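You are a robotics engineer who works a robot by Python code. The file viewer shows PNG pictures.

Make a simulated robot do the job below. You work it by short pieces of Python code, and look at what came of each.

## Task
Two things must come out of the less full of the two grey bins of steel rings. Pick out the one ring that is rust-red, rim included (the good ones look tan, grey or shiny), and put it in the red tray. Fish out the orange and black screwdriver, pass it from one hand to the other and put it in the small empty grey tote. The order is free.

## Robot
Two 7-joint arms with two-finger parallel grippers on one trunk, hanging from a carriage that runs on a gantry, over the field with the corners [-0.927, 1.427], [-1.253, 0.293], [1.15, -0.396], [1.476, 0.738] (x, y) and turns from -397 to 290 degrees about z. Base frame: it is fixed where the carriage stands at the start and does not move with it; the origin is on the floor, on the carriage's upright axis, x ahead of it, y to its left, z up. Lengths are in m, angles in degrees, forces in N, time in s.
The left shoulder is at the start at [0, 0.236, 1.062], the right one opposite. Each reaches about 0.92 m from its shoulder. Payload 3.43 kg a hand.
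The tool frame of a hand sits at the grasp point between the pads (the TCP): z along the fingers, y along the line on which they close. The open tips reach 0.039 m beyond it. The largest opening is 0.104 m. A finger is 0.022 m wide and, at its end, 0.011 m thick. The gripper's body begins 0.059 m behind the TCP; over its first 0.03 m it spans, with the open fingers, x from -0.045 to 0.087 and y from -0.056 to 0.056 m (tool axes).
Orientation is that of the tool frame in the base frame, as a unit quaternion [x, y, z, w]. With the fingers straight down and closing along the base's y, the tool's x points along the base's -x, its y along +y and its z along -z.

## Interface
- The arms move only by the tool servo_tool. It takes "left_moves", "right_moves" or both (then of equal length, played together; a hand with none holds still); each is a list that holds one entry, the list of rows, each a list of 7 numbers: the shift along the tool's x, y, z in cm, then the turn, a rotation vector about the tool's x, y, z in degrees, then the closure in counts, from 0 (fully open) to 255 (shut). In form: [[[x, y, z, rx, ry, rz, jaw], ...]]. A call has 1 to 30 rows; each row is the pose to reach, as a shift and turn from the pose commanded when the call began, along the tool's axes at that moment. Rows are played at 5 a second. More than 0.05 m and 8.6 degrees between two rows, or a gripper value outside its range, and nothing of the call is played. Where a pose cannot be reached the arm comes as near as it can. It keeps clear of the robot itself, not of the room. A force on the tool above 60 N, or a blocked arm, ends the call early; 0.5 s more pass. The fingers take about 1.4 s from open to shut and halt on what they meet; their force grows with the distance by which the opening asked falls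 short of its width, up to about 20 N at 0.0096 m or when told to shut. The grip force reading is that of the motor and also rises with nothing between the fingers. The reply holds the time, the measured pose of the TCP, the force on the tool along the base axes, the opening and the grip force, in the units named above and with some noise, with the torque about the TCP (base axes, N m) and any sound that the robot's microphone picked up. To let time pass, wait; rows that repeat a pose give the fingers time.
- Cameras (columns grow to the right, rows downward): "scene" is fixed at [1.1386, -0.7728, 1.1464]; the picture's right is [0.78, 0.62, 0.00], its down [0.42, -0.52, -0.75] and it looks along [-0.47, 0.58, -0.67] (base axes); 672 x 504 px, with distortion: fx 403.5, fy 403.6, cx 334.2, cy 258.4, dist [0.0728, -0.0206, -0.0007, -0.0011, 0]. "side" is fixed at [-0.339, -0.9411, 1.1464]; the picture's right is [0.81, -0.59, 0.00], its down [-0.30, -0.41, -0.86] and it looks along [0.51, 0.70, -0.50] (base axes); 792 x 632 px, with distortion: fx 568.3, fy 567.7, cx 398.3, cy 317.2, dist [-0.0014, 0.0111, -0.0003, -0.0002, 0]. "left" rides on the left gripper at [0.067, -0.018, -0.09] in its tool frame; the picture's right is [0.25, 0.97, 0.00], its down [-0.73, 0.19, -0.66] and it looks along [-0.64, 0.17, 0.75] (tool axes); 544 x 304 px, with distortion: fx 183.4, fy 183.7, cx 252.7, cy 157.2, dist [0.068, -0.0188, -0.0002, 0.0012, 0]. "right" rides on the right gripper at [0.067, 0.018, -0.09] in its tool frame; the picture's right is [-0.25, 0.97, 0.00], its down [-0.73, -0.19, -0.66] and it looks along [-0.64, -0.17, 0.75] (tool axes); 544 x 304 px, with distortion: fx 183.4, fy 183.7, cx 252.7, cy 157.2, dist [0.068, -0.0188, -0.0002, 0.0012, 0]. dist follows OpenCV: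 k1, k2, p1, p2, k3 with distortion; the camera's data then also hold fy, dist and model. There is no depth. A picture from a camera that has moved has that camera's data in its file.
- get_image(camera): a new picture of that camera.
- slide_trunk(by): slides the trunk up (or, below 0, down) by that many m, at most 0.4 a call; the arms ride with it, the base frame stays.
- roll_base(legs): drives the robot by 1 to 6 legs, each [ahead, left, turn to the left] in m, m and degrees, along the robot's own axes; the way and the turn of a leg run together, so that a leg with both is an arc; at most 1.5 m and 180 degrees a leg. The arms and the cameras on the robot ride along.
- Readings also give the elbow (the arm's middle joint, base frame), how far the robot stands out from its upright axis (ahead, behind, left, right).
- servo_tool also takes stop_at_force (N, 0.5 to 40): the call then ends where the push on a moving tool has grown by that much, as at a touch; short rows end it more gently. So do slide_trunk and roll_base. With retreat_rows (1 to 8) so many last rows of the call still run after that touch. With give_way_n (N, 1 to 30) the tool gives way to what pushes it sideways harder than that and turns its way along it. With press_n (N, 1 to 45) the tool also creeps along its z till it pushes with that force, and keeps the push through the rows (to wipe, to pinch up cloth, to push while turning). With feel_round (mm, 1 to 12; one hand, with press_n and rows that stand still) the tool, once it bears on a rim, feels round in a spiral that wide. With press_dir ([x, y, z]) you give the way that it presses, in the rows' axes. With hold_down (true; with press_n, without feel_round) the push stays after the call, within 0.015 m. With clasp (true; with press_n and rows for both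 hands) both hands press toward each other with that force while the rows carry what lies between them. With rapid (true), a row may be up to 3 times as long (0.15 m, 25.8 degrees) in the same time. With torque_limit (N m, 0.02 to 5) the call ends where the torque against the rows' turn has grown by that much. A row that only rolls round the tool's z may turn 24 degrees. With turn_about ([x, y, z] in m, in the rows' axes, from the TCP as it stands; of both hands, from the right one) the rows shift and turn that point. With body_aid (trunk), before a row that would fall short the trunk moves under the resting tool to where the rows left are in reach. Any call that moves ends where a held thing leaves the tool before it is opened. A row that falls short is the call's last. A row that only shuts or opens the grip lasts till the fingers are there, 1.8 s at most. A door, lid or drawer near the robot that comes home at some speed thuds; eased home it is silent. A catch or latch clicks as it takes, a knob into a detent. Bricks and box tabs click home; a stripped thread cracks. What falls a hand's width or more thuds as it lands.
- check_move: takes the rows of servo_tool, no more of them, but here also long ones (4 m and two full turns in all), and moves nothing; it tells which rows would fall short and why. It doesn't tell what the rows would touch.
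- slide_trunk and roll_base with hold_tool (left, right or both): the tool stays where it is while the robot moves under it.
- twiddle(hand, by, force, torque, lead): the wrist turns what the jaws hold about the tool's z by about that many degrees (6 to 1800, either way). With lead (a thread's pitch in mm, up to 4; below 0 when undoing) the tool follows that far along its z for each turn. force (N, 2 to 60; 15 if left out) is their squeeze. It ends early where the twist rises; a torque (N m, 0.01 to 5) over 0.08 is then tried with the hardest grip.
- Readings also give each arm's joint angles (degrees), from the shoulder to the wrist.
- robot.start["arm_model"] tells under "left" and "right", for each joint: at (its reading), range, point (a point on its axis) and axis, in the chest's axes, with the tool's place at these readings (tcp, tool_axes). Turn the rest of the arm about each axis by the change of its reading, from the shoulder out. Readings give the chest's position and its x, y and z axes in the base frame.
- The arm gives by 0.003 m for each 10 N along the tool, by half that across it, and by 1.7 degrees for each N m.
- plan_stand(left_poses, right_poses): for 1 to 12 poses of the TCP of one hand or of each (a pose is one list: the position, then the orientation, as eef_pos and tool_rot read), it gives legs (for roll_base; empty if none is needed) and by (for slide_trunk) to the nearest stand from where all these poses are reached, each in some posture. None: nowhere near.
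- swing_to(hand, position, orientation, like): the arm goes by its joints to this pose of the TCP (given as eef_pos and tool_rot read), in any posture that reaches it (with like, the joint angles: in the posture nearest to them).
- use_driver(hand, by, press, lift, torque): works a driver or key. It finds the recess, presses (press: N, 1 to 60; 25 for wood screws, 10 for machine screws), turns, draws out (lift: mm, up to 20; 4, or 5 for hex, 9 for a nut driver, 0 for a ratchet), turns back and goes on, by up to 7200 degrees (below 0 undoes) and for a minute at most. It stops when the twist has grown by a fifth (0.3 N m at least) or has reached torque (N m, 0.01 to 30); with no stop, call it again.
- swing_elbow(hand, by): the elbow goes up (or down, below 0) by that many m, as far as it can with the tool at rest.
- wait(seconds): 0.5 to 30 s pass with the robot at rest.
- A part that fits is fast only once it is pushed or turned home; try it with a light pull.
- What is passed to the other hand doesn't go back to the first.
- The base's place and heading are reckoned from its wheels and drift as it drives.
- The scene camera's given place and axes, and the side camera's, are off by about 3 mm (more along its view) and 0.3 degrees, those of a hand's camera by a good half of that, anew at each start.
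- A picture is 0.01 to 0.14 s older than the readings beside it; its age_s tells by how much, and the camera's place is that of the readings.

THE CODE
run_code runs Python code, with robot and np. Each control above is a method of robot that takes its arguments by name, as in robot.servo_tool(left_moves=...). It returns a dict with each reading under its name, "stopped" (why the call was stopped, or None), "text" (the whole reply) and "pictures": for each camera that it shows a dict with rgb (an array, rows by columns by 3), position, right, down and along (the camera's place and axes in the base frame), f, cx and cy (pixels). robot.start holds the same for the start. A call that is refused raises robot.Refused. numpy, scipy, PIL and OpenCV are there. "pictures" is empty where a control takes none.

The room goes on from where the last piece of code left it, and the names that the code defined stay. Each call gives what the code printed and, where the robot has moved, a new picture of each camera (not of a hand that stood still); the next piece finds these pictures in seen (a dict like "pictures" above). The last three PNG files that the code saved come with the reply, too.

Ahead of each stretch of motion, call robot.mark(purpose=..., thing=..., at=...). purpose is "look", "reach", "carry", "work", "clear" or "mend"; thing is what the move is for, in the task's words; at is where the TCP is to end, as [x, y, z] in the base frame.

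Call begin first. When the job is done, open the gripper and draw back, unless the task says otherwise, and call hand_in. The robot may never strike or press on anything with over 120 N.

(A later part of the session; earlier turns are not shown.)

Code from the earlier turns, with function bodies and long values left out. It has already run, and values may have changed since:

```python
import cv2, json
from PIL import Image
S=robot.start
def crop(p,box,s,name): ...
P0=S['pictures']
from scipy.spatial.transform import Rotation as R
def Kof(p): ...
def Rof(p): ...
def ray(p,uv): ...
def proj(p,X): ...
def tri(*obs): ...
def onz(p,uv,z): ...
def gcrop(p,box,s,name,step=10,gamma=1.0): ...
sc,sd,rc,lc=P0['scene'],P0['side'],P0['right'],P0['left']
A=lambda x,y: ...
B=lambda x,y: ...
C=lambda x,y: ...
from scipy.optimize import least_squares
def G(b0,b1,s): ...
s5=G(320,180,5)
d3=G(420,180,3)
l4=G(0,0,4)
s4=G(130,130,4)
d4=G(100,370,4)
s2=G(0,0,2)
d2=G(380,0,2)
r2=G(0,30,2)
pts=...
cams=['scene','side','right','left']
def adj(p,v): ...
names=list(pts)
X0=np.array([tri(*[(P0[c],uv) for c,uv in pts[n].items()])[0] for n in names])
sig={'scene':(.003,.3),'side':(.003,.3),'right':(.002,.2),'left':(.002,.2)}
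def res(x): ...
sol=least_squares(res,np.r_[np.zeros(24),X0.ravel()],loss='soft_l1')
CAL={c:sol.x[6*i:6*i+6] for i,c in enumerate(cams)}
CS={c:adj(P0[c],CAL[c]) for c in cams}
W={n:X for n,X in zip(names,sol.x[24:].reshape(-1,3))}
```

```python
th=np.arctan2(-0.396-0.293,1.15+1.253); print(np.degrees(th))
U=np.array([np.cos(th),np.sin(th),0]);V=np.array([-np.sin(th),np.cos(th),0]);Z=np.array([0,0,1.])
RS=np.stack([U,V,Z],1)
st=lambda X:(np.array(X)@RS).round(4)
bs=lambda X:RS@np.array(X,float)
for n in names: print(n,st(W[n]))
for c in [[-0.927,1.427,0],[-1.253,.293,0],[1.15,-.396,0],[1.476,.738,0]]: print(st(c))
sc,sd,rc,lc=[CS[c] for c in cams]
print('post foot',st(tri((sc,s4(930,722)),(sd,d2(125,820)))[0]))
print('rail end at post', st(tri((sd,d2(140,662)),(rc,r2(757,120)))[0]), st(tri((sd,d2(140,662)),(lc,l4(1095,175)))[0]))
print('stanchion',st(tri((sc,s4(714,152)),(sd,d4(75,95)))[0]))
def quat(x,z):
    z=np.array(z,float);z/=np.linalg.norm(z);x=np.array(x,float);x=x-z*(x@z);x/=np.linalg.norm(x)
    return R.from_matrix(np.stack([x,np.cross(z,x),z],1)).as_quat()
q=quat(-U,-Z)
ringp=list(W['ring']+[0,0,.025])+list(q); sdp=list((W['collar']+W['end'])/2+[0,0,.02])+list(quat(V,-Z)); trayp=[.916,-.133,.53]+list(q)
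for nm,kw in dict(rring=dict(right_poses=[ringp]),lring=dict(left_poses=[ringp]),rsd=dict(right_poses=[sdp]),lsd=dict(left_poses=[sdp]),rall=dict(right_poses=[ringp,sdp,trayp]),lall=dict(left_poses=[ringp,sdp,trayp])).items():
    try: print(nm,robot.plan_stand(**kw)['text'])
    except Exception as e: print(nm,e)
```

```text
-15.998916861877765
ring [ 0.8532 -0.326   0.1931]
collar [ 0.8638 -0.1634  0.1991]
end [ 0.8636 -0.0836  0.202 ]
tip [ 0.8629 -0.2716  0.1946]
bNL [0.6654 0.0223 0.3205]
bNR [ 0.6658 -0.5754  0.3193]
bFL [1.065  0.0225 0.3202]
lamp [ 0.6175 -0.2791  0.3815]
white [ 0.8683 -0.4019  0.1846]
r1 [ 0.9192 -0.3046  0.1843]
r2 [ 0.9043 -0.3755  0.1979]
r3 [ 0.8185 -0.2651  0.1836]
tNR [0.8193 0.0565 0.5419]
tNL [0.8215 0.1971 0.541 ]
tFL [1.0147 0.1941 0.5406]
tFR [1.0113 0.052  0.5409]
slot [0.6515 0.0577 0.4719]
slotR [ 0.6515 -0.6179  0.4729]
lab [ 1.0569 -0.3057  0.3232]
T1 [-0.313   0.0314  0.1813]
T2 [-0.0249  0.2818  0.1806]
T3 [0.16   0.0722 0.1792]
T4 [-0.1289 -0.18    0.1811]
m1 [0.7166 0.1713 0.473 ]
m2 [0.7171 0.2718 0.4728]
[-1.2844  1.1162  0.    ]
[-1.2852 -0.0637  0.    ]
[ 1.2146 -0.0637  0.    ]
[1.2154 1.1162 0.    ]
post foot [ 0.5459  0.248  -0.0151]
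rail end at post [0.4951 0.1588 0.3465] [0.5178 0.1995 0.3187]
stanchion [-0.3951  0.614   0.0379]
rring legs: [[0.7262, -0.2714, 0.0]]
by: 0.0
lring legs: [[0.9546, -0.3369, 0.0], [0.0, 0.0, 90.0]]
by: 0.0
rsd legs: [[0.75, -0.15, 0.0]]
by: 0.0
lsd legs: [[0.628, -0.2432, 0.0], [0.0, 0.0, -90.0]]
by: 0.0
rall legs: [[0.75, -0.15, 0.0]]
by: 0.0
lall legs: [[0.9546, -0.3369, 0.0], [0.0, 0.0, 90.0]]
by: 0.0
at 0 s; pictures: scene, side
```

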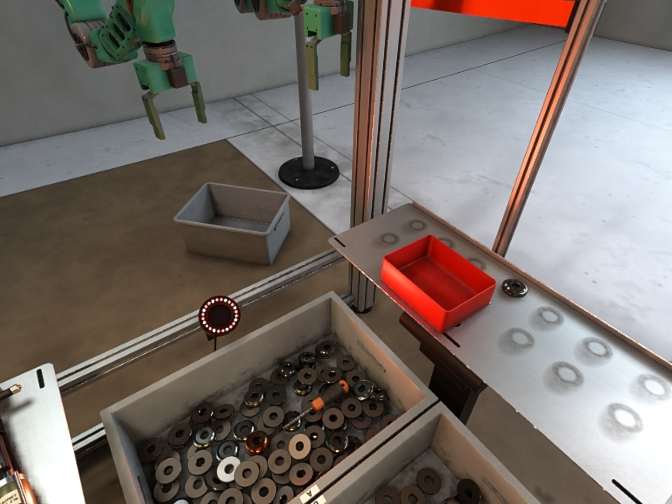

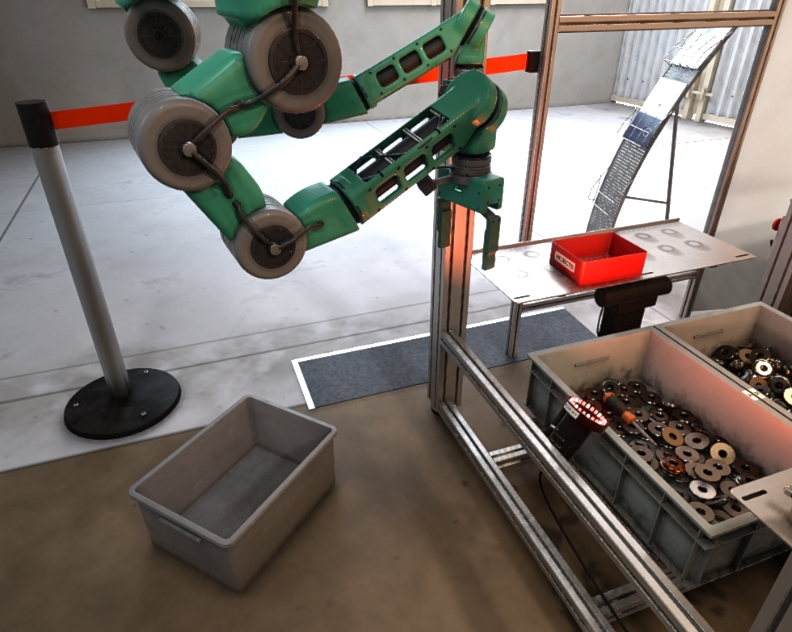

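```python
def az(p,uv):
    o,d=ray(p,uv); return st(o)[:2],(d@RS)[:2]/np.linalg.norm((d@RS)[:2])
def isect(a,b):
    t=np.linalg.solve(np.stack([a[1],-b[1]],1),b[0]-a[0]); return (a[0]+t[0]*a[1]).round(3)
for nm,a in dict(scL=az(sc,(352,200)),scR=az(sc,(389,200)),sdL=az(sd,(431,300)),sdR=az(sd,(467.5,300))).items():
    print(nm,a,[ (u,round(a[0][1]+(u-a[0][0])/a[1][0]*a[1][1],3)) for u in (.46,.48,.5,.52,.54,.56,.58)])
print('fence post',isect(az(sc,(530,170)),az(sd,(538,100))))
print('tape end',st(tri((sc,(570,17)),(sd,(531,61)))[0]))
print('stanchion top', [st(onz(sd,(33,104),z)) for z in (.9,.95,1.0)])
print('right post foot',[st(onz(rc,r2(200,55),z)) for z in (0,.03)], 'rail at right post',[st(onz(rc,r2(100,108),z)) for z in (.33,.35)])
print('rail top', [st(onz(sc,s2(300,668),z)) for z in (.33,.35)],[st(onz(sd,d2(400,950),z)) for z in (.33,.35)])
for hand in ('left','right'):
  for (u,v,z) in [(.75,-.3,.5),(.9,-.3,.5),(1.0,-.3,.5),(1.1,-.3,.5),(1.2,-.3,.5),(.9,-.1,.35),(.9,-.3,.35),(1.1,-.1,.6)]:
    r=robot.plan_stand(**{hand+'_poses':[list(bs([u,v,z]))+list(q)]})
    L=r.get('legs'); 
    print(hand,(u,v,z),L,r.get('by'), st([L[0][0],L[0][1],0])[:2] if L else None)
```

```text
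scL (array([ 1.3075, -0.4274]), array([-0.78238556,  0.62279438])) [(0.46, np.float64(0.247)), (0.48, np.float64(0.231)), (0.5, np.float64(0.215)), (0.52, np.float64(0.199)), (0.54, np.float64(0.184)), (0.56, np.float64(0.168)), (0.58, np.float64(0.152))]
scR (array([ 1.3075, -0.4274]), array([-0.71116964,  0.70302044])) [(0.46, np.float64(0.41)), (0.48, np.float64(0.391)), (0.5, np.float64(0.371)), (0.52, np.float64(0.351)), (0.54, np.float64(0.331)), (0.56, np.float64(0.312)), (0.58, np.float64(0.292))]
sdL (array([-0.0666, -0.9997]), array([0.4080875 , 0.91294282])) [(0.46, np.float64(0.178)), (0.48, np.float64(0.223)), (0.5, np.float64(0.268)), (0.52, np.float64(0.313)), (0.54, np.float64(0.357)), (0.56, np.float64(0.402)), (0.58, np.float64(0.447))]
sdR (array([-0.0666, -0.9997]), array([0.47315775, 0.88097772])) [(0.46, np.float64(-0.019)), (0.48, np.float64(0.018)), (0.5, np.float64(0.055)), (0.52, np.float64(0.092)), (0.54, np.float64(0.13)), (0.56, np.float64(0.167)), (0.58, np.float64(0.204))]
fence post [0.882 0.437]
tape end [0.8478 0.4405 0.9593]
stanchion top [array([-0.3764,  0.5879,  0.9   ]), array([-0.3133,  0.2647,  0.95  ]), array([-0.2503, -0.0584,  1.    ])]
right post foot [array([ 0.5123, -0.8046,  0.    ]), array([ 0.5045, -0.7829,  0.03  ])] rail at right post [array([ 0.4984, -0.7327,  0.33  ]), array([ 0.4904, -0.712 ,  0.35  ])]
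rail top [array([ 0.5278, -0.4315,  0.33  ]), array([ 0.5469, -0.4315,  0.35  ])] [array([ 0.5327, -0.3841,  0.33  ]), array([ 0.518 , -0.3992,  0.35  ])]
left (0.75, -0.3, 0.5) [[0.1821, -0.1153, 0.0], [0.0, 0.0, -90.0]] 0.0 [ 0.2068 -0.0606]
left (0.9, -0.3, 0.5) [[0.3303, -0.1578, 0.0], [0.0, 0.0, -90.0]] 0.0 [ 0.361  -0.0607]
left (1.0, -0.3, 0.5) [[0.628, -0.2432, 0.0], [0.0, 0.0, -60.0]] 0.0 [ 0.6707 -0.0607]
left (1.1, -0.3, 0.5) [[0.7166, -0.2686, 0.0], [0.0, 0.0, -60.0]] 0.0 [ 0.7629 -0.0607]
left (1.2, -0.3, 0.5) [[0.8154, -0.2969, 0.0], [0.0, 0.0, -60.0]] 0.0 [ 0.8656 -0.0607]
left (0.9, -0.1, 0.35) [[0.8552, -0.3083, 0.0]] 0.0 [ 0.907  -0.0606]
left (0.9, -0.3, 0.35) [[0.628, -0.2432, 0.0], [0.0, 0.0, -90.0]] 0.0 [ 0.6707 -0.0607]
left (1.1, -0.1, 0.6) [[0.7262, -0.2714, 0.0]] 0.0 [ 0.7729 -0.0607]
right (0.75, -0.3, 0.5) [[0.2218, -0.1267, 0.0]] 0.0 [ 0.2481 -0.0607]
right (0.9, -0.3, 0.5) [[0.3502, -0.1635, 0.0]] 0.0 [ 0.3817 -0.0606]
right (1.0, -0.3, 0.5) [[0.75, -0.15, 0.0]] 0.0 [0.7623 0.0625]
right (1.1, -0.3, 0.5) [[0.75, -0.15, 0.0]] 0.0 [0.7623 0.0625]
right (1.2, -0.3, 0.5) [[0.75, -0.15, 0.0]] 0.0 [0.7623 0.0625]
right (0.9, -0.1, 0.35) [[0.75, -0.15, 0.0]] 0.0 [0.7623 0.0625]
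right (0.9, -0.3, 0.35) [[0.75, -0.15, 0.0]] 0.0 [0.7623 0.0625]
right (1.1, -0.1, 0.6) [[0.75, -0.15, 0.0]] 0.0 [0.7623 0.0625]
at 0 s; pictures: scene, side
```

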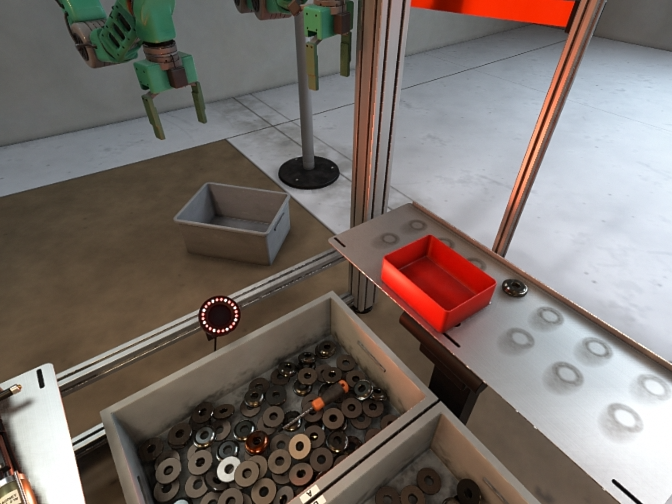

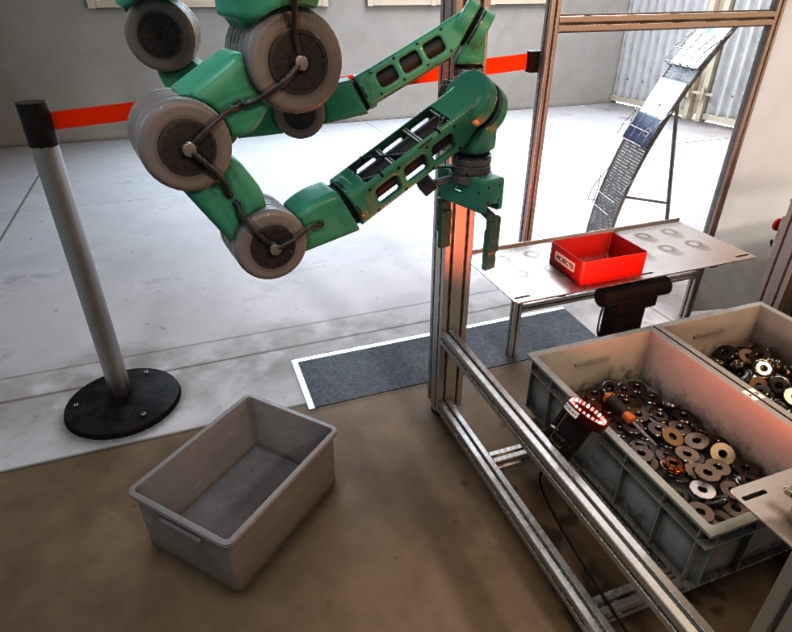

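```python
AM=S['arm_model']
def fk(hand,qd):
    m=AM[hand]; Rm=np.eye(3); t=np.zeros(3); P=[]; Ax=[]
    for i in range(7):
        p=np.array(m['point'][i]); a=np.array(m['axis'][i]); a=a/np.linalg.norm(a)
        P.append(Rm@p+t); Ax.append(Rm@a)
        Ri=R.from_rotvec(a*np.radians(qd[i]-m['at'][i])).as_matrix()
        t=t+Rm@(p-Ri@p); Rm=Rm@Ri
    T=np.array(m['tool_axes']).T; u_,_,v_=np.linalg.svd(T); T=u_@v_
    return Rm@np.array(m['tcp'])+t, Rm@T, np.array(P), np.array(Ax)
def ik(hand,p,Rt,q0,iters=100,margin=2):
    rg=np.array(AM[hand]['range']); qd=np.array(q0,float)
    for it in range(iters):
        x,Rm,P,Ax=fk(hand,qd)
        e=np.r_[p-x,0.3*R.from_matrix(Rt@Rm.T).as_rotvec()]
        if np.linalg.norm(e)<2e-5: break
        J=np.vstack([np.cross(Ax,x-P).T,0.3*Ax.T]); w=np.ones(7)
        for _ in range(4):
            Jw=J*w; dq=np.degrees(Jw.T@np.linalg.solve(Jw@Jw.T+1e-4*np.eye(6),e))
            bad=((qd<=rg[:,0]+margin+1e-6)&(dq<0))|((qd>=rg[:,1]-margin-1e-6)&(dq>0))
            if not bad.any(): break
            w[bad]=0
        dq*=min(1,10/(np.abs(dq).max()+1e-9)); qd=np.clip(qd+dq,rg[:,0]+margin,rg[:,1]-margin)
    return qd,np.linalg.norm(e)
Rz=lambda a:R.from_euler('z',a,degrees=True).as_matrix()
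def Rdown(xaz): # tool x azimuth (deg), fingers down
    x=Rz(xaz)[:,0]; z=np.array([0,0,-1.]); return np.stack([x,np.cross(z,x),z],1)
qL0=np.array(S['left_joint angles']);qR0=np.array(S['right_joint angles'])
# reach straight down in the arm's plane
for rr in (0,.05,.1,.15,.2,.25,.3,.35,.4):
    qd=qR0.copy(); last=None
    path=[(0.295+(rr-.295)*s,-.295+(-.6+.295)*s) for s in np.linspace(0,1,12)]+[(rr,z) for z in np.arange(-.6,-.95,-.005)]
    for r_,z in path:
        qd,e=ik('right',np.array([r_,-.2359,z]),Rdown(180),qd,margin=0)
        if e<1e-3: last=(round(z,3),qd.round(0))
    print(rr,last)
```

```text
0 (np.float64(-0.915), array([ 31.,  12., -24.,  12., 164.,  -0., 165.]))
0.05 (np.float64(-0.73), array([ -1., -41., -13., 105., 164.,  59., 165.]))
0.1 (np.float64(-0.765), array([ -0., -31., -13.,  94., 164.,  59., 165.]))
0.15 (np.float64(-0.79), array([ -0., -21., -13.,  84., 164.,  59., 165.]))
0.2 (np.float64(-0.8), array([ -0., -16.,  -5.,  73., 164.,  60., 164.]))
0.25 (np.float64(-0.81), array([ -0.,  -3., -13.,  67., 164.,  59., 164.]))
0.3 (np.float64(-0.805), array([ -0.,  -0.,  -2.,  53., 164.,  60., 164.]))
0.35 (np.float64(-0.8), array([ -0.,  15., -13.,  49., 164.,  59., 164.]))
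0.4 (np.float64(-0.78), array([ -0.,  20.,  -5.,  37., 164.,  60., 164.]))
at 0 s; pictures: none, as the robot has not moved
```

```python
def top(p,cu,cv,z,half,res=0.0004,gamma=.7,grid=.02):
    n=int(2*half/res); a=(np.arange(n)-n/2+.5)*res
    VV,UU=np.meshgrid(cv-a,cu-a)   # up = +u, left = +v
    X=np.stack([UU,VV,np.full_like(UU,z)],-1).reshape(-1,3)@RS.T
    uv=proj(p,X).reshape(n,n,2).astype(np.float32)
    im=cv2.remap(p['rgb'],uv[...,0],uv[...,1],cv2.INTER_CUBIC)
    im=(255*(im/255.)**gamma).astype(np.uint8)
    for k in np.arange(-10,11)*grid:
        i=int(n/2-k/res)
        if 0<=i<n:
            cv2.line(im,(0,i),(8,i),(0,255,255),1);cv2.putText(im,'%.3f'%(cu+k),(10,i+4),0,.35,(0,255,255),1)
            cv2.line(im,(i,0),(i,8),(0,255,255),1);cv2.putText(im,'%.3f'%(cv+k),(i-18,20),0,.35,(0,255,255),1)
    cv2.drawMarker(im,(n//2,n//2),(0,255,0),cv2.MARKER_CROSS,10,1)
    return im
# average several frames of the fixed cameras against grain
def avg(cam,n=6):
    ps=[robot.get_image(camera=cam)['pictures'][cam] for _ in range(n)]
    p=dict(ps[-1]); p['rgb']=np.mean([x['rgb'] for x in ps],0).astype(np.uint8); return p
sc=adj(avg('scene',4),CAL['scene']); sd=adj(avg('side',4),CAL['side'])
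ims=[top(p,.853,-.326,.19,.11) for p in (sc,sd,lc,rc)]
Image.fromarray(np.vstack([np.hstack(ims[:2]),np.hstack(ims[2:])])).save('a.png')
ims=[top(p,.863,-.15,.20,.14,res=.0005) for p in (sc,sd,lc,rc)]
Image.fromarray(np.vstack([np.hstack(ims[:2]),np.hstack(ims[2:])])).save('b.png')
gcrop(sd,(630,425,730,510),10,'c.png',gamma=.6)
```

```text
at 0 s; pictures: a.png, b.png, c.png
```

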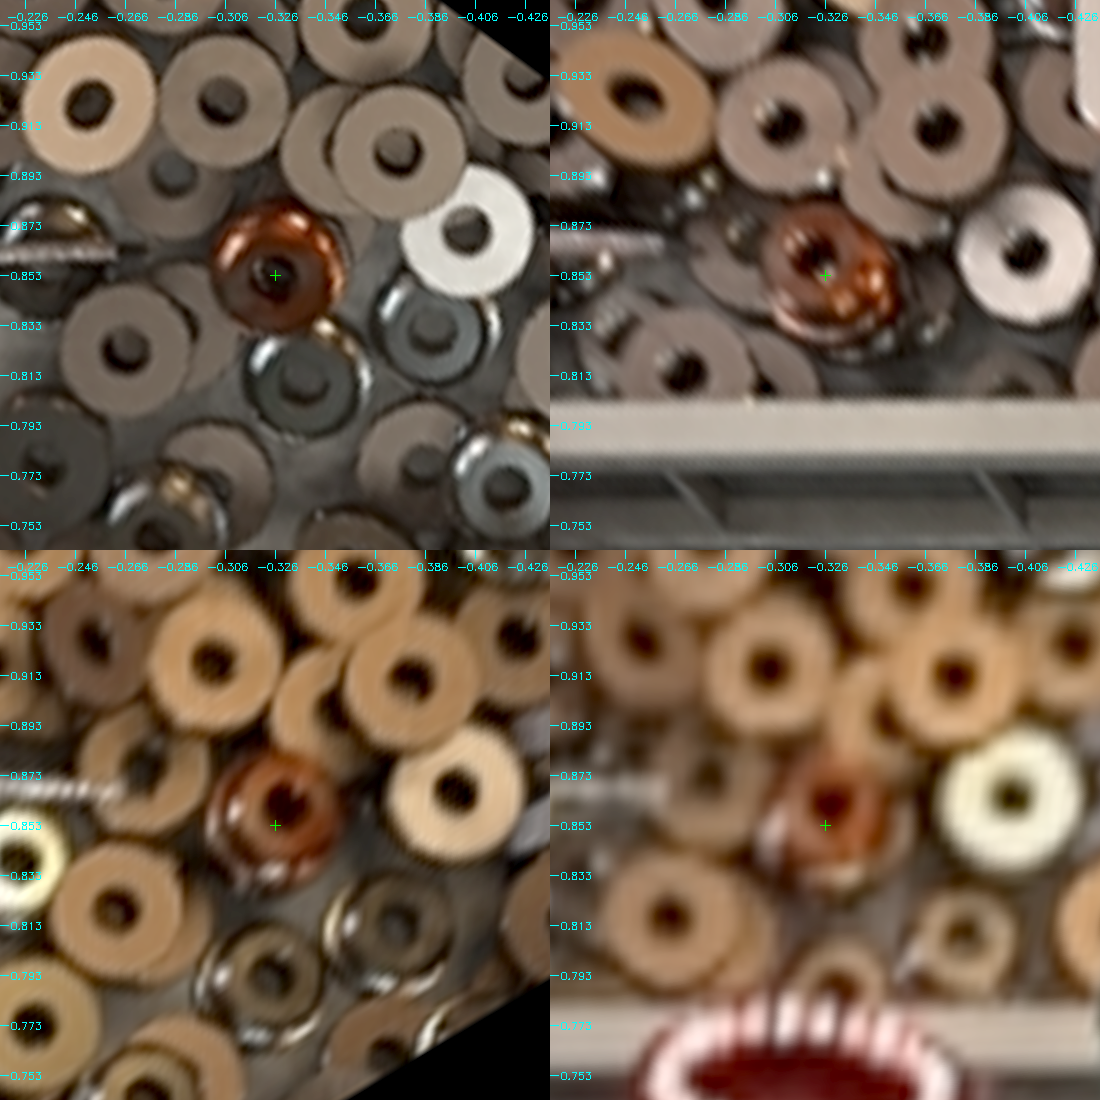

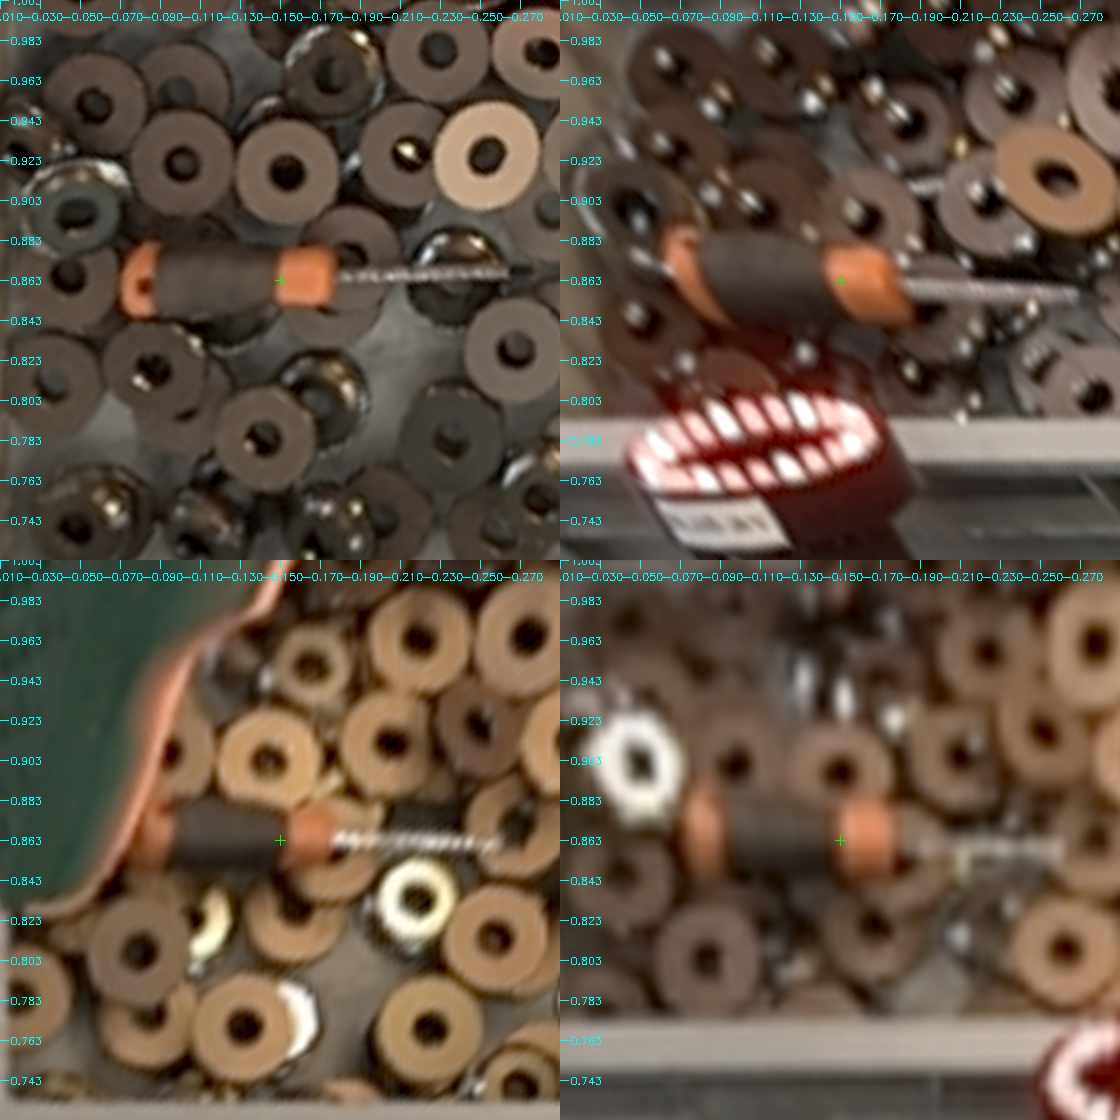

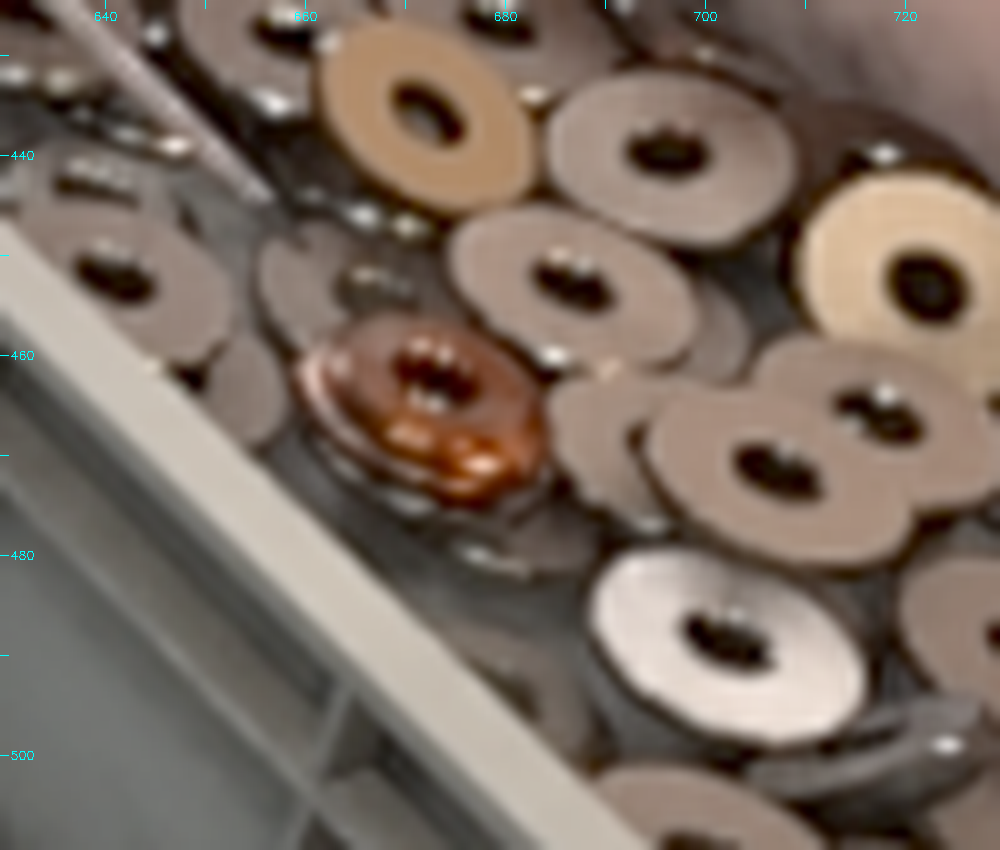

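```python
from scipy.spatial.transform import Slerp
from math import comb
LAST=dict(S)
def upd(r):
    LAST.update({k:v for k,v in r.items() if k!='pictures'}); return r
def pose(h): return np.array(LAST[h+'_eef_pos'],float),R.from_quat(LAST[h+'_tool_rot']).as_matrix()
def bez(P,s):
    n=len(P)-1; return sum(comb(n,i)*s**i*(1-s)**(n-i)*np.array(P[i],float) for i in range(n+1))
def sm(s,a=0,b=1):
    t=np.clip((s-a)/(b-a),0,1); return t*t*(3-2*t)
def rlerp(R0,R1,t): return R.from_rotvec(R.from_matrix(R1@R0.T).as_rotvec()*t).as_matrix()@R0
def mk(P,R0,R1,j0,j1,rr=(0,1),jr=(0,1)):
    return lambda s:(bez(P,s),rlerp(R0,R1,sm(s,*rr)),j0+(j1-j0)*sm(s,*jr))
def timing(fns,dmax=.044,amax=7.5,ramp=3,ramp_out=None):
    ss=np.linspace(0,1,400); c=np.zeros(len(ss)-1)
    for f in fns:
        Q=[f(s) for s in ss]
        d=np.array([np.linalg.norm(Q[i+1][0]-Q[i][0])/dmax for i in range(len(ss)-1)])
        a=np.array([np.degrees(R.from_matrix(Q[i+1][1]@Q[i][1].T).magnitude())/amax for i in range(len(ss)-1)])
        c=np.maximum(c,np.maximum(d,a))
    C=np.r_[0,np.cumsum(c+1e-9)]; ro=ramp_out or ramp
    for n in range(1,200):
        k=np.arange(n); v=np.minimum(1,np.minimum((k+.7)/ramp,(n-1-k+.7)/ro))
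        if v.sum()>=C[-1]: break
    return np.interp(np.cumsum(v)/v.sum()*C[-1],C,ss)
def torows(h,Q,ref=None):
    p0,R0=ref or pose(h)
    return [[*map(float,(R0.T@(p-p0))*100),*map(float,np.degrees(R.from_matrix(R0.T@Rm).as_rotvec())),float(np.clip(round(j),0,255))] for p,Rm,j in Q]
def plan(**kw):
    fns={h:kw.pop(h) for h in ('left','right') if h in kw}
    ss=timing(list(fns.values()),**kw)
    return {h+'_moves':[torows(h,[f(s) for s in ss])] for h,f in fns.items()}
def show(r):
    print(r['text']); return r
jaw=lambda w:255*(1-w/.104)
def simarm(h,f,q0,chest,head,n=25):
    qd=np.array(q0,float); out=[]
    for s in np.linspace(0,1,n):
        p,Rm,_=f(s); qd,e=ik(h,Rz(head).T@(p-chest),Rz(head).T@Rm,qd)
        x,_,P,_=fk(h,qd); out.append((qd.copy(),e,[st(Rz(head)@y+chest) for y in (P[2],P[3],P[5],x)]))
    return out
pL,RL=pose('left')
parkL=np.array([.19,.27,.69])
fL=mk([pL,pL-.22*U,parkL+[.08,-.06,.06],parkL],RL,Rdown(180),0,0)
for o in simarm('left',fL,qL0,np.array([0,0,1.0614]),0,9): print(o[0].round(0),round(o[1],4),[list(x.round(2)) for x in o[2][1:]])
mv=plan(left=fL); print(len(mv['left_moves'][0])); print(robot.check_move(**mv)['text'])
def arcleg(d,turn):
    t=np.radians(turn)
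    if abs(t)<1e-6: return [float(d[0]),float(d[1]),0.]
    M=np.array([[np.sin(t),-(1-np.cos(t))],[1-np.cos(t),np.sin(t)]])/t
    a=np.linalg.solve(M,d[:2]); return [float(a[0]),float(a[1]),float(turn)]
leg=arcleg(bs([.37,-.055,0]),29); print(leg)
for s in np.linspace(0,1,6)[1:]:
    t=np.radians(29*s); M=np.array([[np.sin(t),-(1-np.cos(t))],[1-np.cos(t),np.sin(t)]])/t
    c=np.r_[M@np.array(leg[:2])*s,0]
    print(st(c)[:2],[st(c+Rz(29*s)@np.array(x))[:2] for x in (parkL,[0,.33,0],[.295,-.273,0],[0,-.34,0])])
```

```text
[-25.  22.  60.  35. 108. 162. 133.] 0.0 [[np.float64(0.16), np.float64(0.19), np.float64(0.93)], [np.float64(0.51), np.float64(0.13), np.float64(1.07)], [np.float64(0.51), np.float64(0.13), np.float64(0.85)]]
[-26.  -5.  90.  33. 108. 162. 134.] 0.0 [[np.float64(0.08), np.float64(0.2), np.float64(0.92)], [np.float64(0.43), np.float64(0.14), np.float64(1.06)], [np.float64(0.43), np.float64(0.14), np.float64(0.85)]]
[-25. -28.  93.  55. 108. 162. 133.] 0.0176 [[np.float64(0.02), np.float64(0.21), np.float64(0.88)], [np.float64(0.36), np.float64(0.16), np.float64(1.04)], [np.float64(0.37), np.float64(0.16), np.float64(0.83)]]
[-23. -47.  93.  74. 108. 162. 131.] 0.0166 [[np.float64(-0.04), np.float64(0.22), np.float64(0.87)], [np.float64(0.3), np.float64(0.18), np.float64(1.02)], [np.float64(0.31), np.float64(0.18), np.float64(0.81)]]
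[-19. -62.  93.  87. 108. 162. 127.] 0.0011 [[np.float64(-0.09), np.float64(0.23), np.float64(0.87)], [np.float64(0.26), np.float64(0.21), np.float64(1.01)], [np.float64(0.26), np.float64(0.21), np.float64(0.79)]]
[-13. -64.  78. 103. 108. 162. 121.] 0.0 [[np.float64(-0.13), np.float64(0.22), np.float64(0.84)], [np.float64(0.22), np.float64(0.24), np.float64(0.98)], [np.float64(0.22), np.float64(0.24), np.float64(0.77)]]
[ -6. -64.  63. 116. 114. 155. 120.] 0.0 [[np.float64(-0.17), np.float64(0.21), np.float64(0.83)], [np.float64(0.18), np.float64(0.27), np.float64(0.96)], [np.float64(0.18), np.float64(0.27), np.float64(0.74)]]
[  2. -64.  51. 125. 122. 146. 120.] 0.0 [[np.float64(-0.2), np.float64(0.18), np.float64(0.82)], [np.float64(0.14), np.float64(0.29), np.float64(0.93)], [np.float64(0.14), np.float64(0.29), np.float64(0.71)]]
[ 10. -64.  40. 132. 128. 137. 118.] 0.0 [[np.float64(-0.22), np.float64(0.15), np.float64(0.83)], [np.float64(0.11), np.float64(0.31), np.float64(0.9)], [np.float64(0.11), np.float64(0.31), np.float64(0.69)]]
14
left hand would fall short: row 4, 5, 6, 7, 8 (row 4: joint 3, 6 at its end (1 is at the shoulder); short by 0.007 m and 0.0 degrees; another posture of the arm reaches the last pose; with body_aid the robot looks for a place from which the rows are in reach)
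[0.294021059878078, -0.23770249444541836, 29.0]
[ 0.071  -0.0259] [array([0.1472, 0.2953]), array([-0.0515,  0.2805]), array([ 0.4463, -0.1699]), array([ 0.1973, -0.3416])]
[ 0.1443 -0.0445] [array([0.1876, 0.2828]), array([-0.0086,  0.2479]), array([ 0.5322, -0.1498]), array([ 0.3018, -0.3458])]
[ 0.219  -0.0556] [array([0.229 , 0.2744]), array([0.0374, 0.2199]), array([ 0.6156, -0.1212]), array([ 0.4062, -0.3395])]
[ 0.2945 -0.0591] [array([0.2711, 0.2702]), array([0.086 , 0.1966]), array([ 0.6957, -0.0843]), array([ 0.5094, -0.3226])]
[ 0.37  -0.055] [array([0.3134, 0.2703]), array([0.1367, 0.1783]), array([ 0.7716, -0.0395]), array([ 0.6104, -0.2954])]
at 0 s; pictures: scene, side
```

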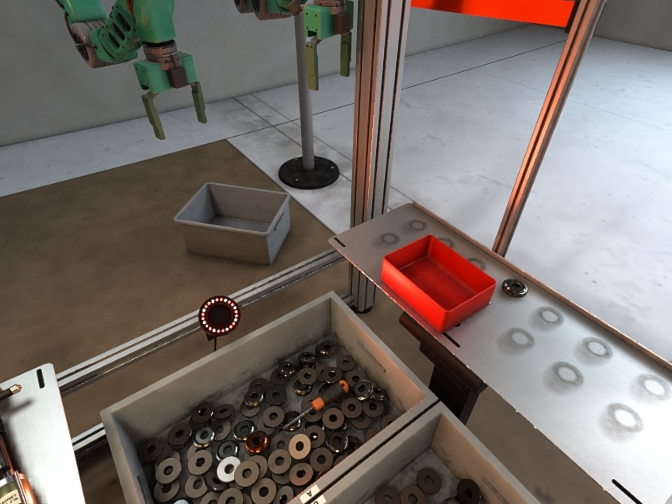

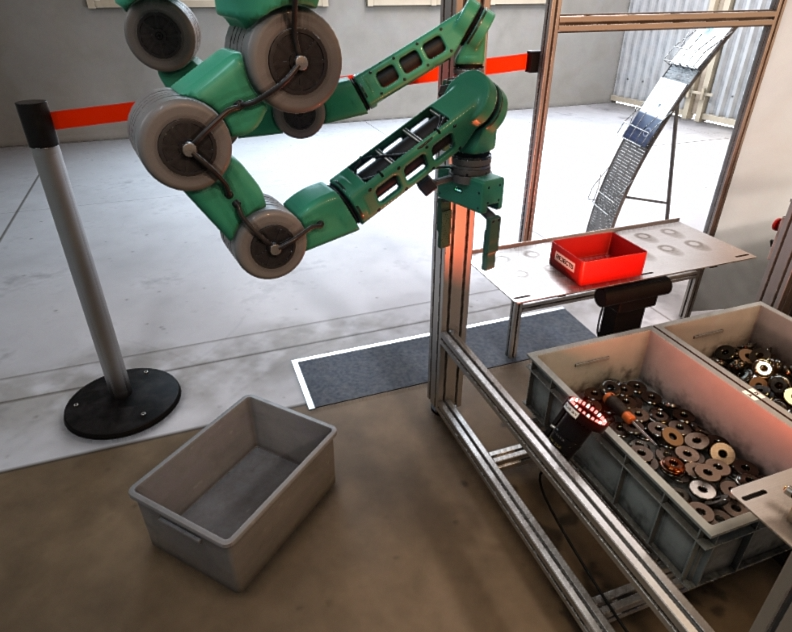

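```python
np.set_printoptions(suppress=True,precision=4,linewidth=170)
parkL=np.array([.19,.27,.665])
fL=mk([pL,pL-.2*U-.09*Z,parkL+[.08,-.06,.03],parkL],RL,Rdown(180),0,0)
for o in simarm('left',fL,qL0,np.array([0,0,1.0614]),0,9): print(o[0].round(0),round(o[1],4),np.array(o[2][1:]).round(2).tolist())
mv=plan(left=fL); print(len(mv['left_moves'][0])); print(robot.check_move(**mv)['text'])
```

```text
[-25.  22.  60.  35. 108. 162. 133.] 0.0 [[0.16, 0.19, 0.93], [0.51, 0.13, 1.07], [0.51, 0.13, 0.85]]
[-26.  -3.  79.  43. 108. 162. 134.] 0.0 [[0.09, 0.2, 0.89], [0.43, 0.14, 1.04], [0.43, 0.14, 0.82]]
[-25. -25.  84.  58. 108. 161. 134.] 0.0 [[0.02, 0.21, 0.87], [0.37, 0.16, 1.01], [0.37, 0.16, 0.79]]
[-23. -41.  82.  75. 111. 158. 134.] 0.0 [[-0.03, 0.22, 0.84], [0.32, 0.18, 0.98], [0.32, 0.18, 0.76]]
[-19. -51.  76.  90. 116. 153. 135.] 0.0 [[-0.09, 0.23, 0.83], [0.27, 0.21, 0.95], [0.27, 0.21, 0.74]]
[-13. -59.  68. 103. 121. 146. 135.] 0.0 [[-0.14, 0.22, 0.82], [0.22, 0.24, 0.93], [0.22, 0.24, 0.71]]
[ -6. -64.  60. 112. 127. 139. 133.] 0.0 [[-0.18, 0.21, 0.83], [0.18, 0.27, 0.91], [0.18, 0.27, 0.69]]
[  2. -64.  48. 122. 130. 135. 128.] 0.0 [[-0.21, 0.18, 0.82], [0.14, 0.29, 0.89], [0.14, 0.29, 0.68]]
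[ 10. -64.  38. 129. 133. 130. 123.] 0.0 [[-0.23, 0.15, 0.83], [0.11, 0.31, 0.88], [0.11, 0.31, 0.66]]
14
every row is in reach
at 0 s; pictures: scene, side
```

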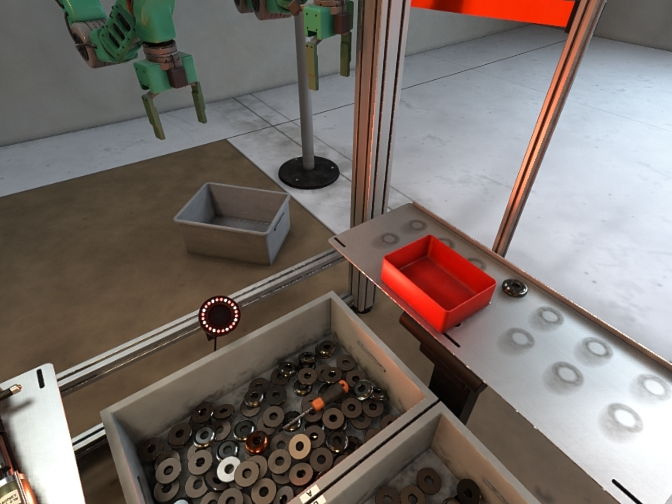

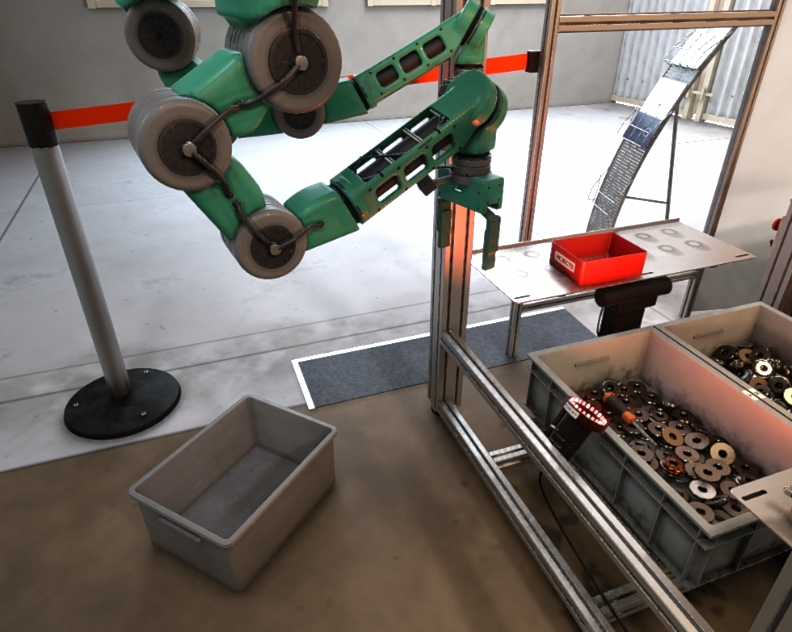

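```python
robot.mark(purpose="clear",thing="left hand, back from the frame post before driving to the bin",at=[float(x) for x in parkL])
r=show(upd(robot.servo_tool(**mv)))
if not r['stopped']:
    robot.mark(purpose="reach",thing="rust-red ring",at=[0.732,-0.549,0.22])
    r=show(upd(robot.slide_trunk(by=-0.075)))
```

```text
time: 3.4
left_eef_pos: [0.1895, 0.2716, 0.6644]
left_tool_rot: [0.0, 1.0, -0.002, 0.0]
left_contact_force: [-0.6, -0.8, -0.1]
left_ft_torque: [-0.04, -0.03, 0.0]
left_grip_width: 0.1041
left_gripper_force: 0.1
left_joint angles: [10.5, -67.6, 43.8, 129.3, 130.7, 133.6, 120.0]
left_elbow: [-0.1771, 0.2042, 0.8143]
right_eef_pos: [0.2949, -0.2733, 0.7668]
right_tool_rot: [-0.001, 1.0, -0.001, 0.0]
right_contact_force: [0.2, -0.3, 0.6]
right_ft_torque: [-0.01, -0.01, 0.03]
right_grip_width: 0.104
right_gripper_force: 0.0
right_joint angles: [7.5, -65.1, 86.9, 96.6, 104.7, 165.0, 97.2]
right_elbow: [-0.0515, -0.2297, 0.8346]
left joints allow a turn about the tool's z of: [290.0, -50.0]
trunk travel left (down, up): [-0.075, 0.565]
robot x, y, heading: [0.0015, -0.0017, -0.2]
stands out: [0.348, 0.247, 0.337, 0.341]
chest position: [-0.0009, 0.0005, 1.0386]
chest axes: [[1.0, 0.0, 0.0], [0.0, 1.0, 0.0], [0.0, 0.0, 1.0]]
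time: 4.5
left_eef_pos: [0.189, 0.2709, 0.6129]
left_tool_rot: [0.0, 1.0, -0.001, 0.0]
left_contact_force: [-0.1, 0.1, 0.7]
left_ft_torque: [0.0, -0.01, 0.0]
left_grip_width: 0.1041
left_gripper_force: 0.1
left_joint angles: [10.4, -66.5, 42.4, 129.8, 130.4, 133.9, 119.9]
left_elbow: [-0.1799, 0.2019, 0.7602]
right_eef_pos: [0.2947, -0.2745, 0.7139]
right_tool_rot: [-0.001, 1.0, -0.001, 0.0]
right_contact_force: [-0.4, 0.2, 0.1]
right_ft_torque: [-0.02, -0.01, 0.02]
right_grip_width: 0.104
right_gripper_force: 0.0
right_joint angles: [7.5, -65.2, 86.8, 96.5, 105.8, 163.9, 98.3]
right_elbow: [-0.0528, -0.2302, 0.7854]
right hand out of reach, approached as far as the arm can: row 1
trunk travel left (down, up): [0.0, 0.64]
robot x, y, heading: [0.0015, -0.0017, -0.2]
stands out: [0.348, 0.246, 0.337, 0.341]
chest position: [0.0003, -0.0002, 0.9889]
chest axes: [[1.0, 0.0, 0.0], [0.0, 1.0, 0.0], [0.0, 0.0, 1.0]]
at 5 s; pictures: scene, right, left, side
```

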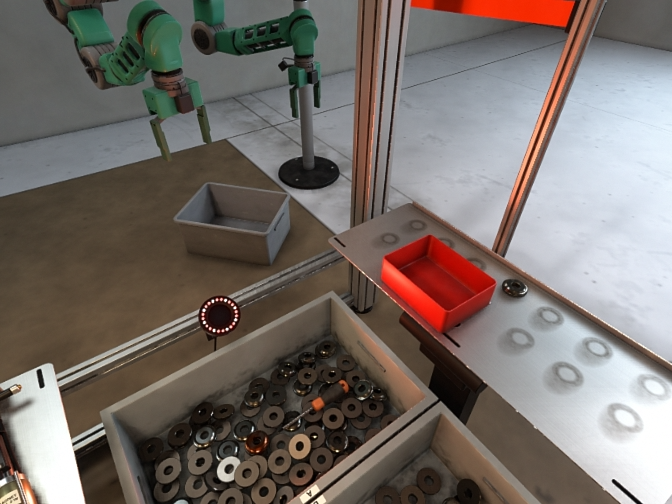

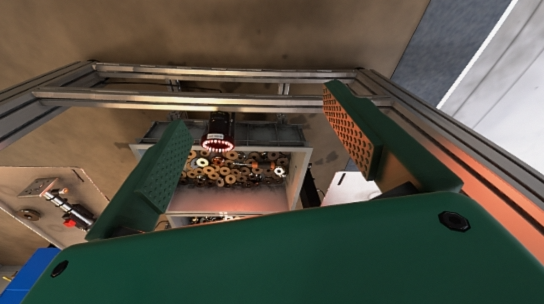

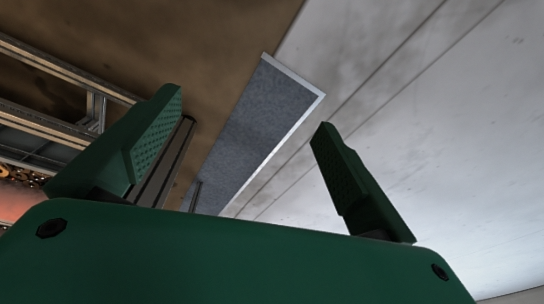

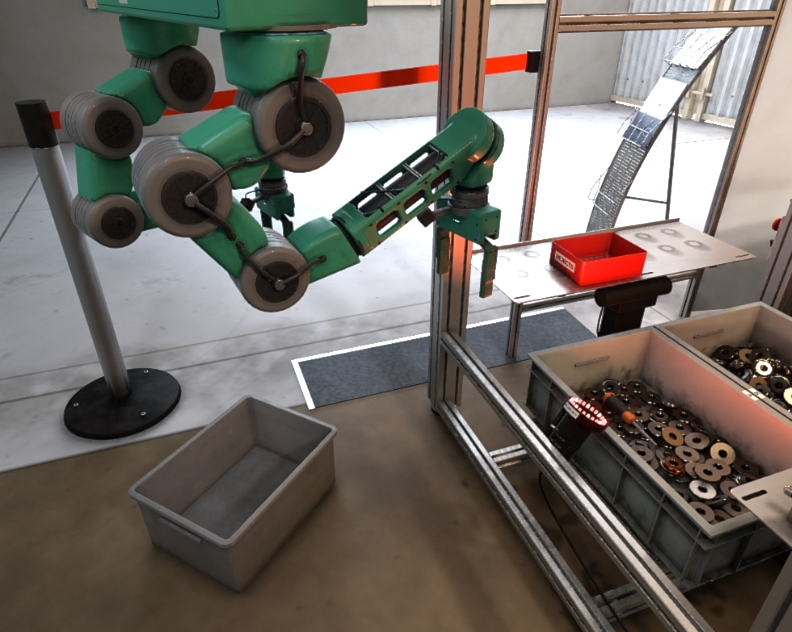

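```python
robot.mark(purpose="reach",thing="rust-red ring",at=[0.732,-0.549,0.22])
r=show(upd(robot.roll_base(legs=[leg])))
print(st(list(r['robot x, y, heading'][:2])+[0]))
```

```text
time: 7.3
left_eef_pos: [0.374, 0.1758, 0.6118]
left_tool_rot: [-0.251, 0.968, -0.001, 0.0]
left_contact_force: [1.0, 0.2, 0.1]
left_ft_torque: [-0.01, -0.02, 0.0]
left_grip_width: 0.1041
left_gripper_force: 0.0
left_joint angles: [10.5, -66.4, 42.3, 129.8, 130.4, 133.9, 119.9]
left_elbow: [0.0877, -0.0632, 0.7621]
right_eef_pos: [0.7328, -0.249, 0.7142]
right_tool_rot: [-0.252, 0.968, 0.001, 0.001]
right_contact_force: [0.5, 0.0, -1.0]
right_ft_torque: [-0.01, 0.03, -0.01]
right_grip_width: 0.104
right_gripper_force: 0.0
right_joint angles: [7.5, -65.2, 86.7, 96.5, 105.8, 163.9, 98.3]
right_elbow: [0.408, -0.3781, 0.7829]
trunk travel left (down, up): [-0.002, 0.638]
robot x, y, heading: [0.3385, -0.1555, 29.4]
stands out: [0.349, 0.245, 0.336, 0.341]
chest position: [0.3407, -0.1541, 0.9875]
chest axes: [[0.8732, 0.4874, 0.0006], [-0.4874, 0.8732, -0.0004], [-0.0007, 0.0001, 1.0]]
[ 0.3682 -0.0562  0.    ]
at 7 s; pictures: scene, right, left, side
```

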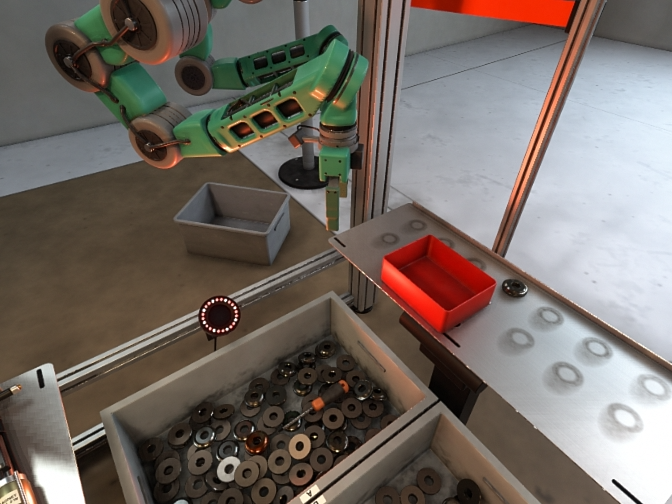

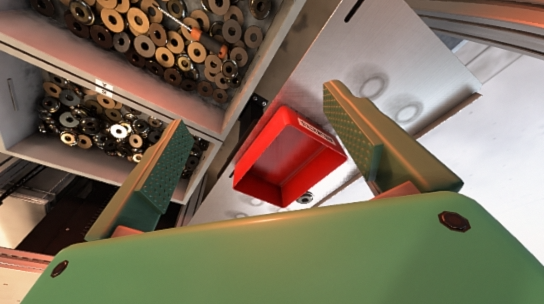

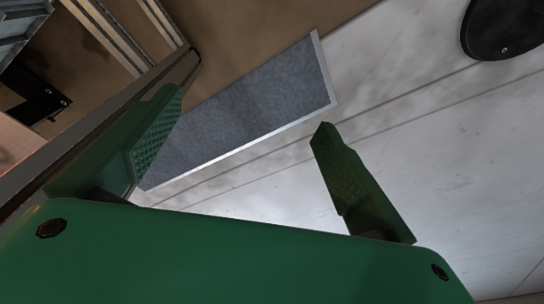

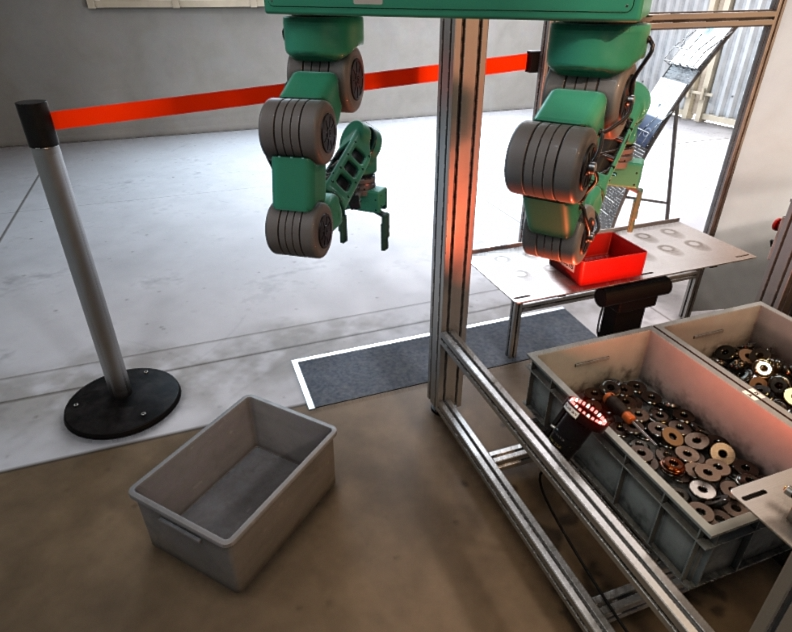

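```python
def overlay(p,Xs,box,s,name,gamma=.8):
    gcrop(p,box,s,name,gamma=gamma); im=np.array(Image.open(name))
    for X in Xs:
        if (np.array(X)-p['position'])@p['along']<0.02: continue
        u,v=proj(p,X)[0]; cv2.drawMarker(im,(int((u-box[0]+.5)*s),int((v-box[1]+.5)*s)),(0,255,0),cv2.MARKER_CROSS,9,1)
    Image.fromarray(im).save(name)
overlay(seen['right'],list(W.values()),(0,0,400,220),4,'a.png')
chest=np.array(LAST['chest position']); head=29.2
pR,RR=pose('right')
ring=bs([.855,-.3265,.188])
Rring=Rdown(170-16)
pre=ring+Z*.105
fR=mk([pR,pR*.35+pre*.65+Z*.02,pre+Z*.14,pre],RR,Rring,0,jaw(.072),rr=(0,.85),jr=(0,.8))
for o in simarm('right',fR,LAST['right_joint angles'],chest,head,9): print(o[0].round(0),round(o[1],4),np.array(o[2]).round(2).tolist())
mv=plan(right=fR); print(len(mv['right_moves'][0]))
rows=mv['right_moves'][0]+torows('right',[(ring+Z*.028,Rring,80)])
print(robot.check_move(right_moves=[rows])['text'])
```

```text
[  7. -64.  85.  97. 108. 162. 100.] 0.0051 [[0.42, -0.31, 0.92], [0.5, -0.25, 0.78], [0.77, -0.04, 0.93], [0.77, -0.04, 0.71]]
[ 21. -56.  60. 108. 122. 146. 104.] 0.0 [[0.42, -0.28, 0.9], [0.46, -0.26, 0.74], [0.79, -0.1, 0.84], [0.79, -0.1, 0.63]]
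[ 33. -50.  46. 108. 132. 131. 111.] 0.0 [[0.42, -0.25, 0.88], [0.44, -0.24, 0.72], [0.81, -0.16, 0.78], [0.81, -0.16, 0.56]]
[ 43. -45.  39. 104. 139. 121. 118.] 0.0 [[0.42, -0.22, 0.87], [0.44, -0.22, 0.71], [0.82, -0.21, 0.72], [0.82, -0.21, 0.51]]
[ 51. -39.  34.  98. 143. 113. 126.] 0.0 [[0.44, -0.21, 0.86], [0.46, -0.21, 0.7], [0.83, -0.25, 0.68], [0.83, -0.25, 0.46]]
[ 57. -33.  30.  91. 146. 106. 135.] 0.0 [[0.45, -0.2, 0.85], [0.48, -0.21, 0.69], [0.84, -0.28, 0.64], [0.84, -0.28, 0.42]]
[ 61. -28.  26.  85. 149.  99. 142.] 0.0 [[0.46, -0.2, 0.84], [0.49, -0.21, 0.68], [0.85, -0.31, 0.6], [0.85, -0.31, 0.38]]
[ 63. -23.  22.  78. 153.  92. 145.] 0.0 [[0.48, -0.2, 0.84], [0.51, -0.21, 0.68], [0.85, -0.32, 0.56], [0.85, -0.32, 0.34]]
[ 64. -16.  17.  69. 156.  83. 148.] 0.0 [[0.49, -0.21, 0.83], [0.53, -0.22, 0.67], [0.86, -0.33, 0.51], [0.86, -0.33, 0.29]]
16
every row is in reach
at 7 s; pictures: scene, side, a.png
```

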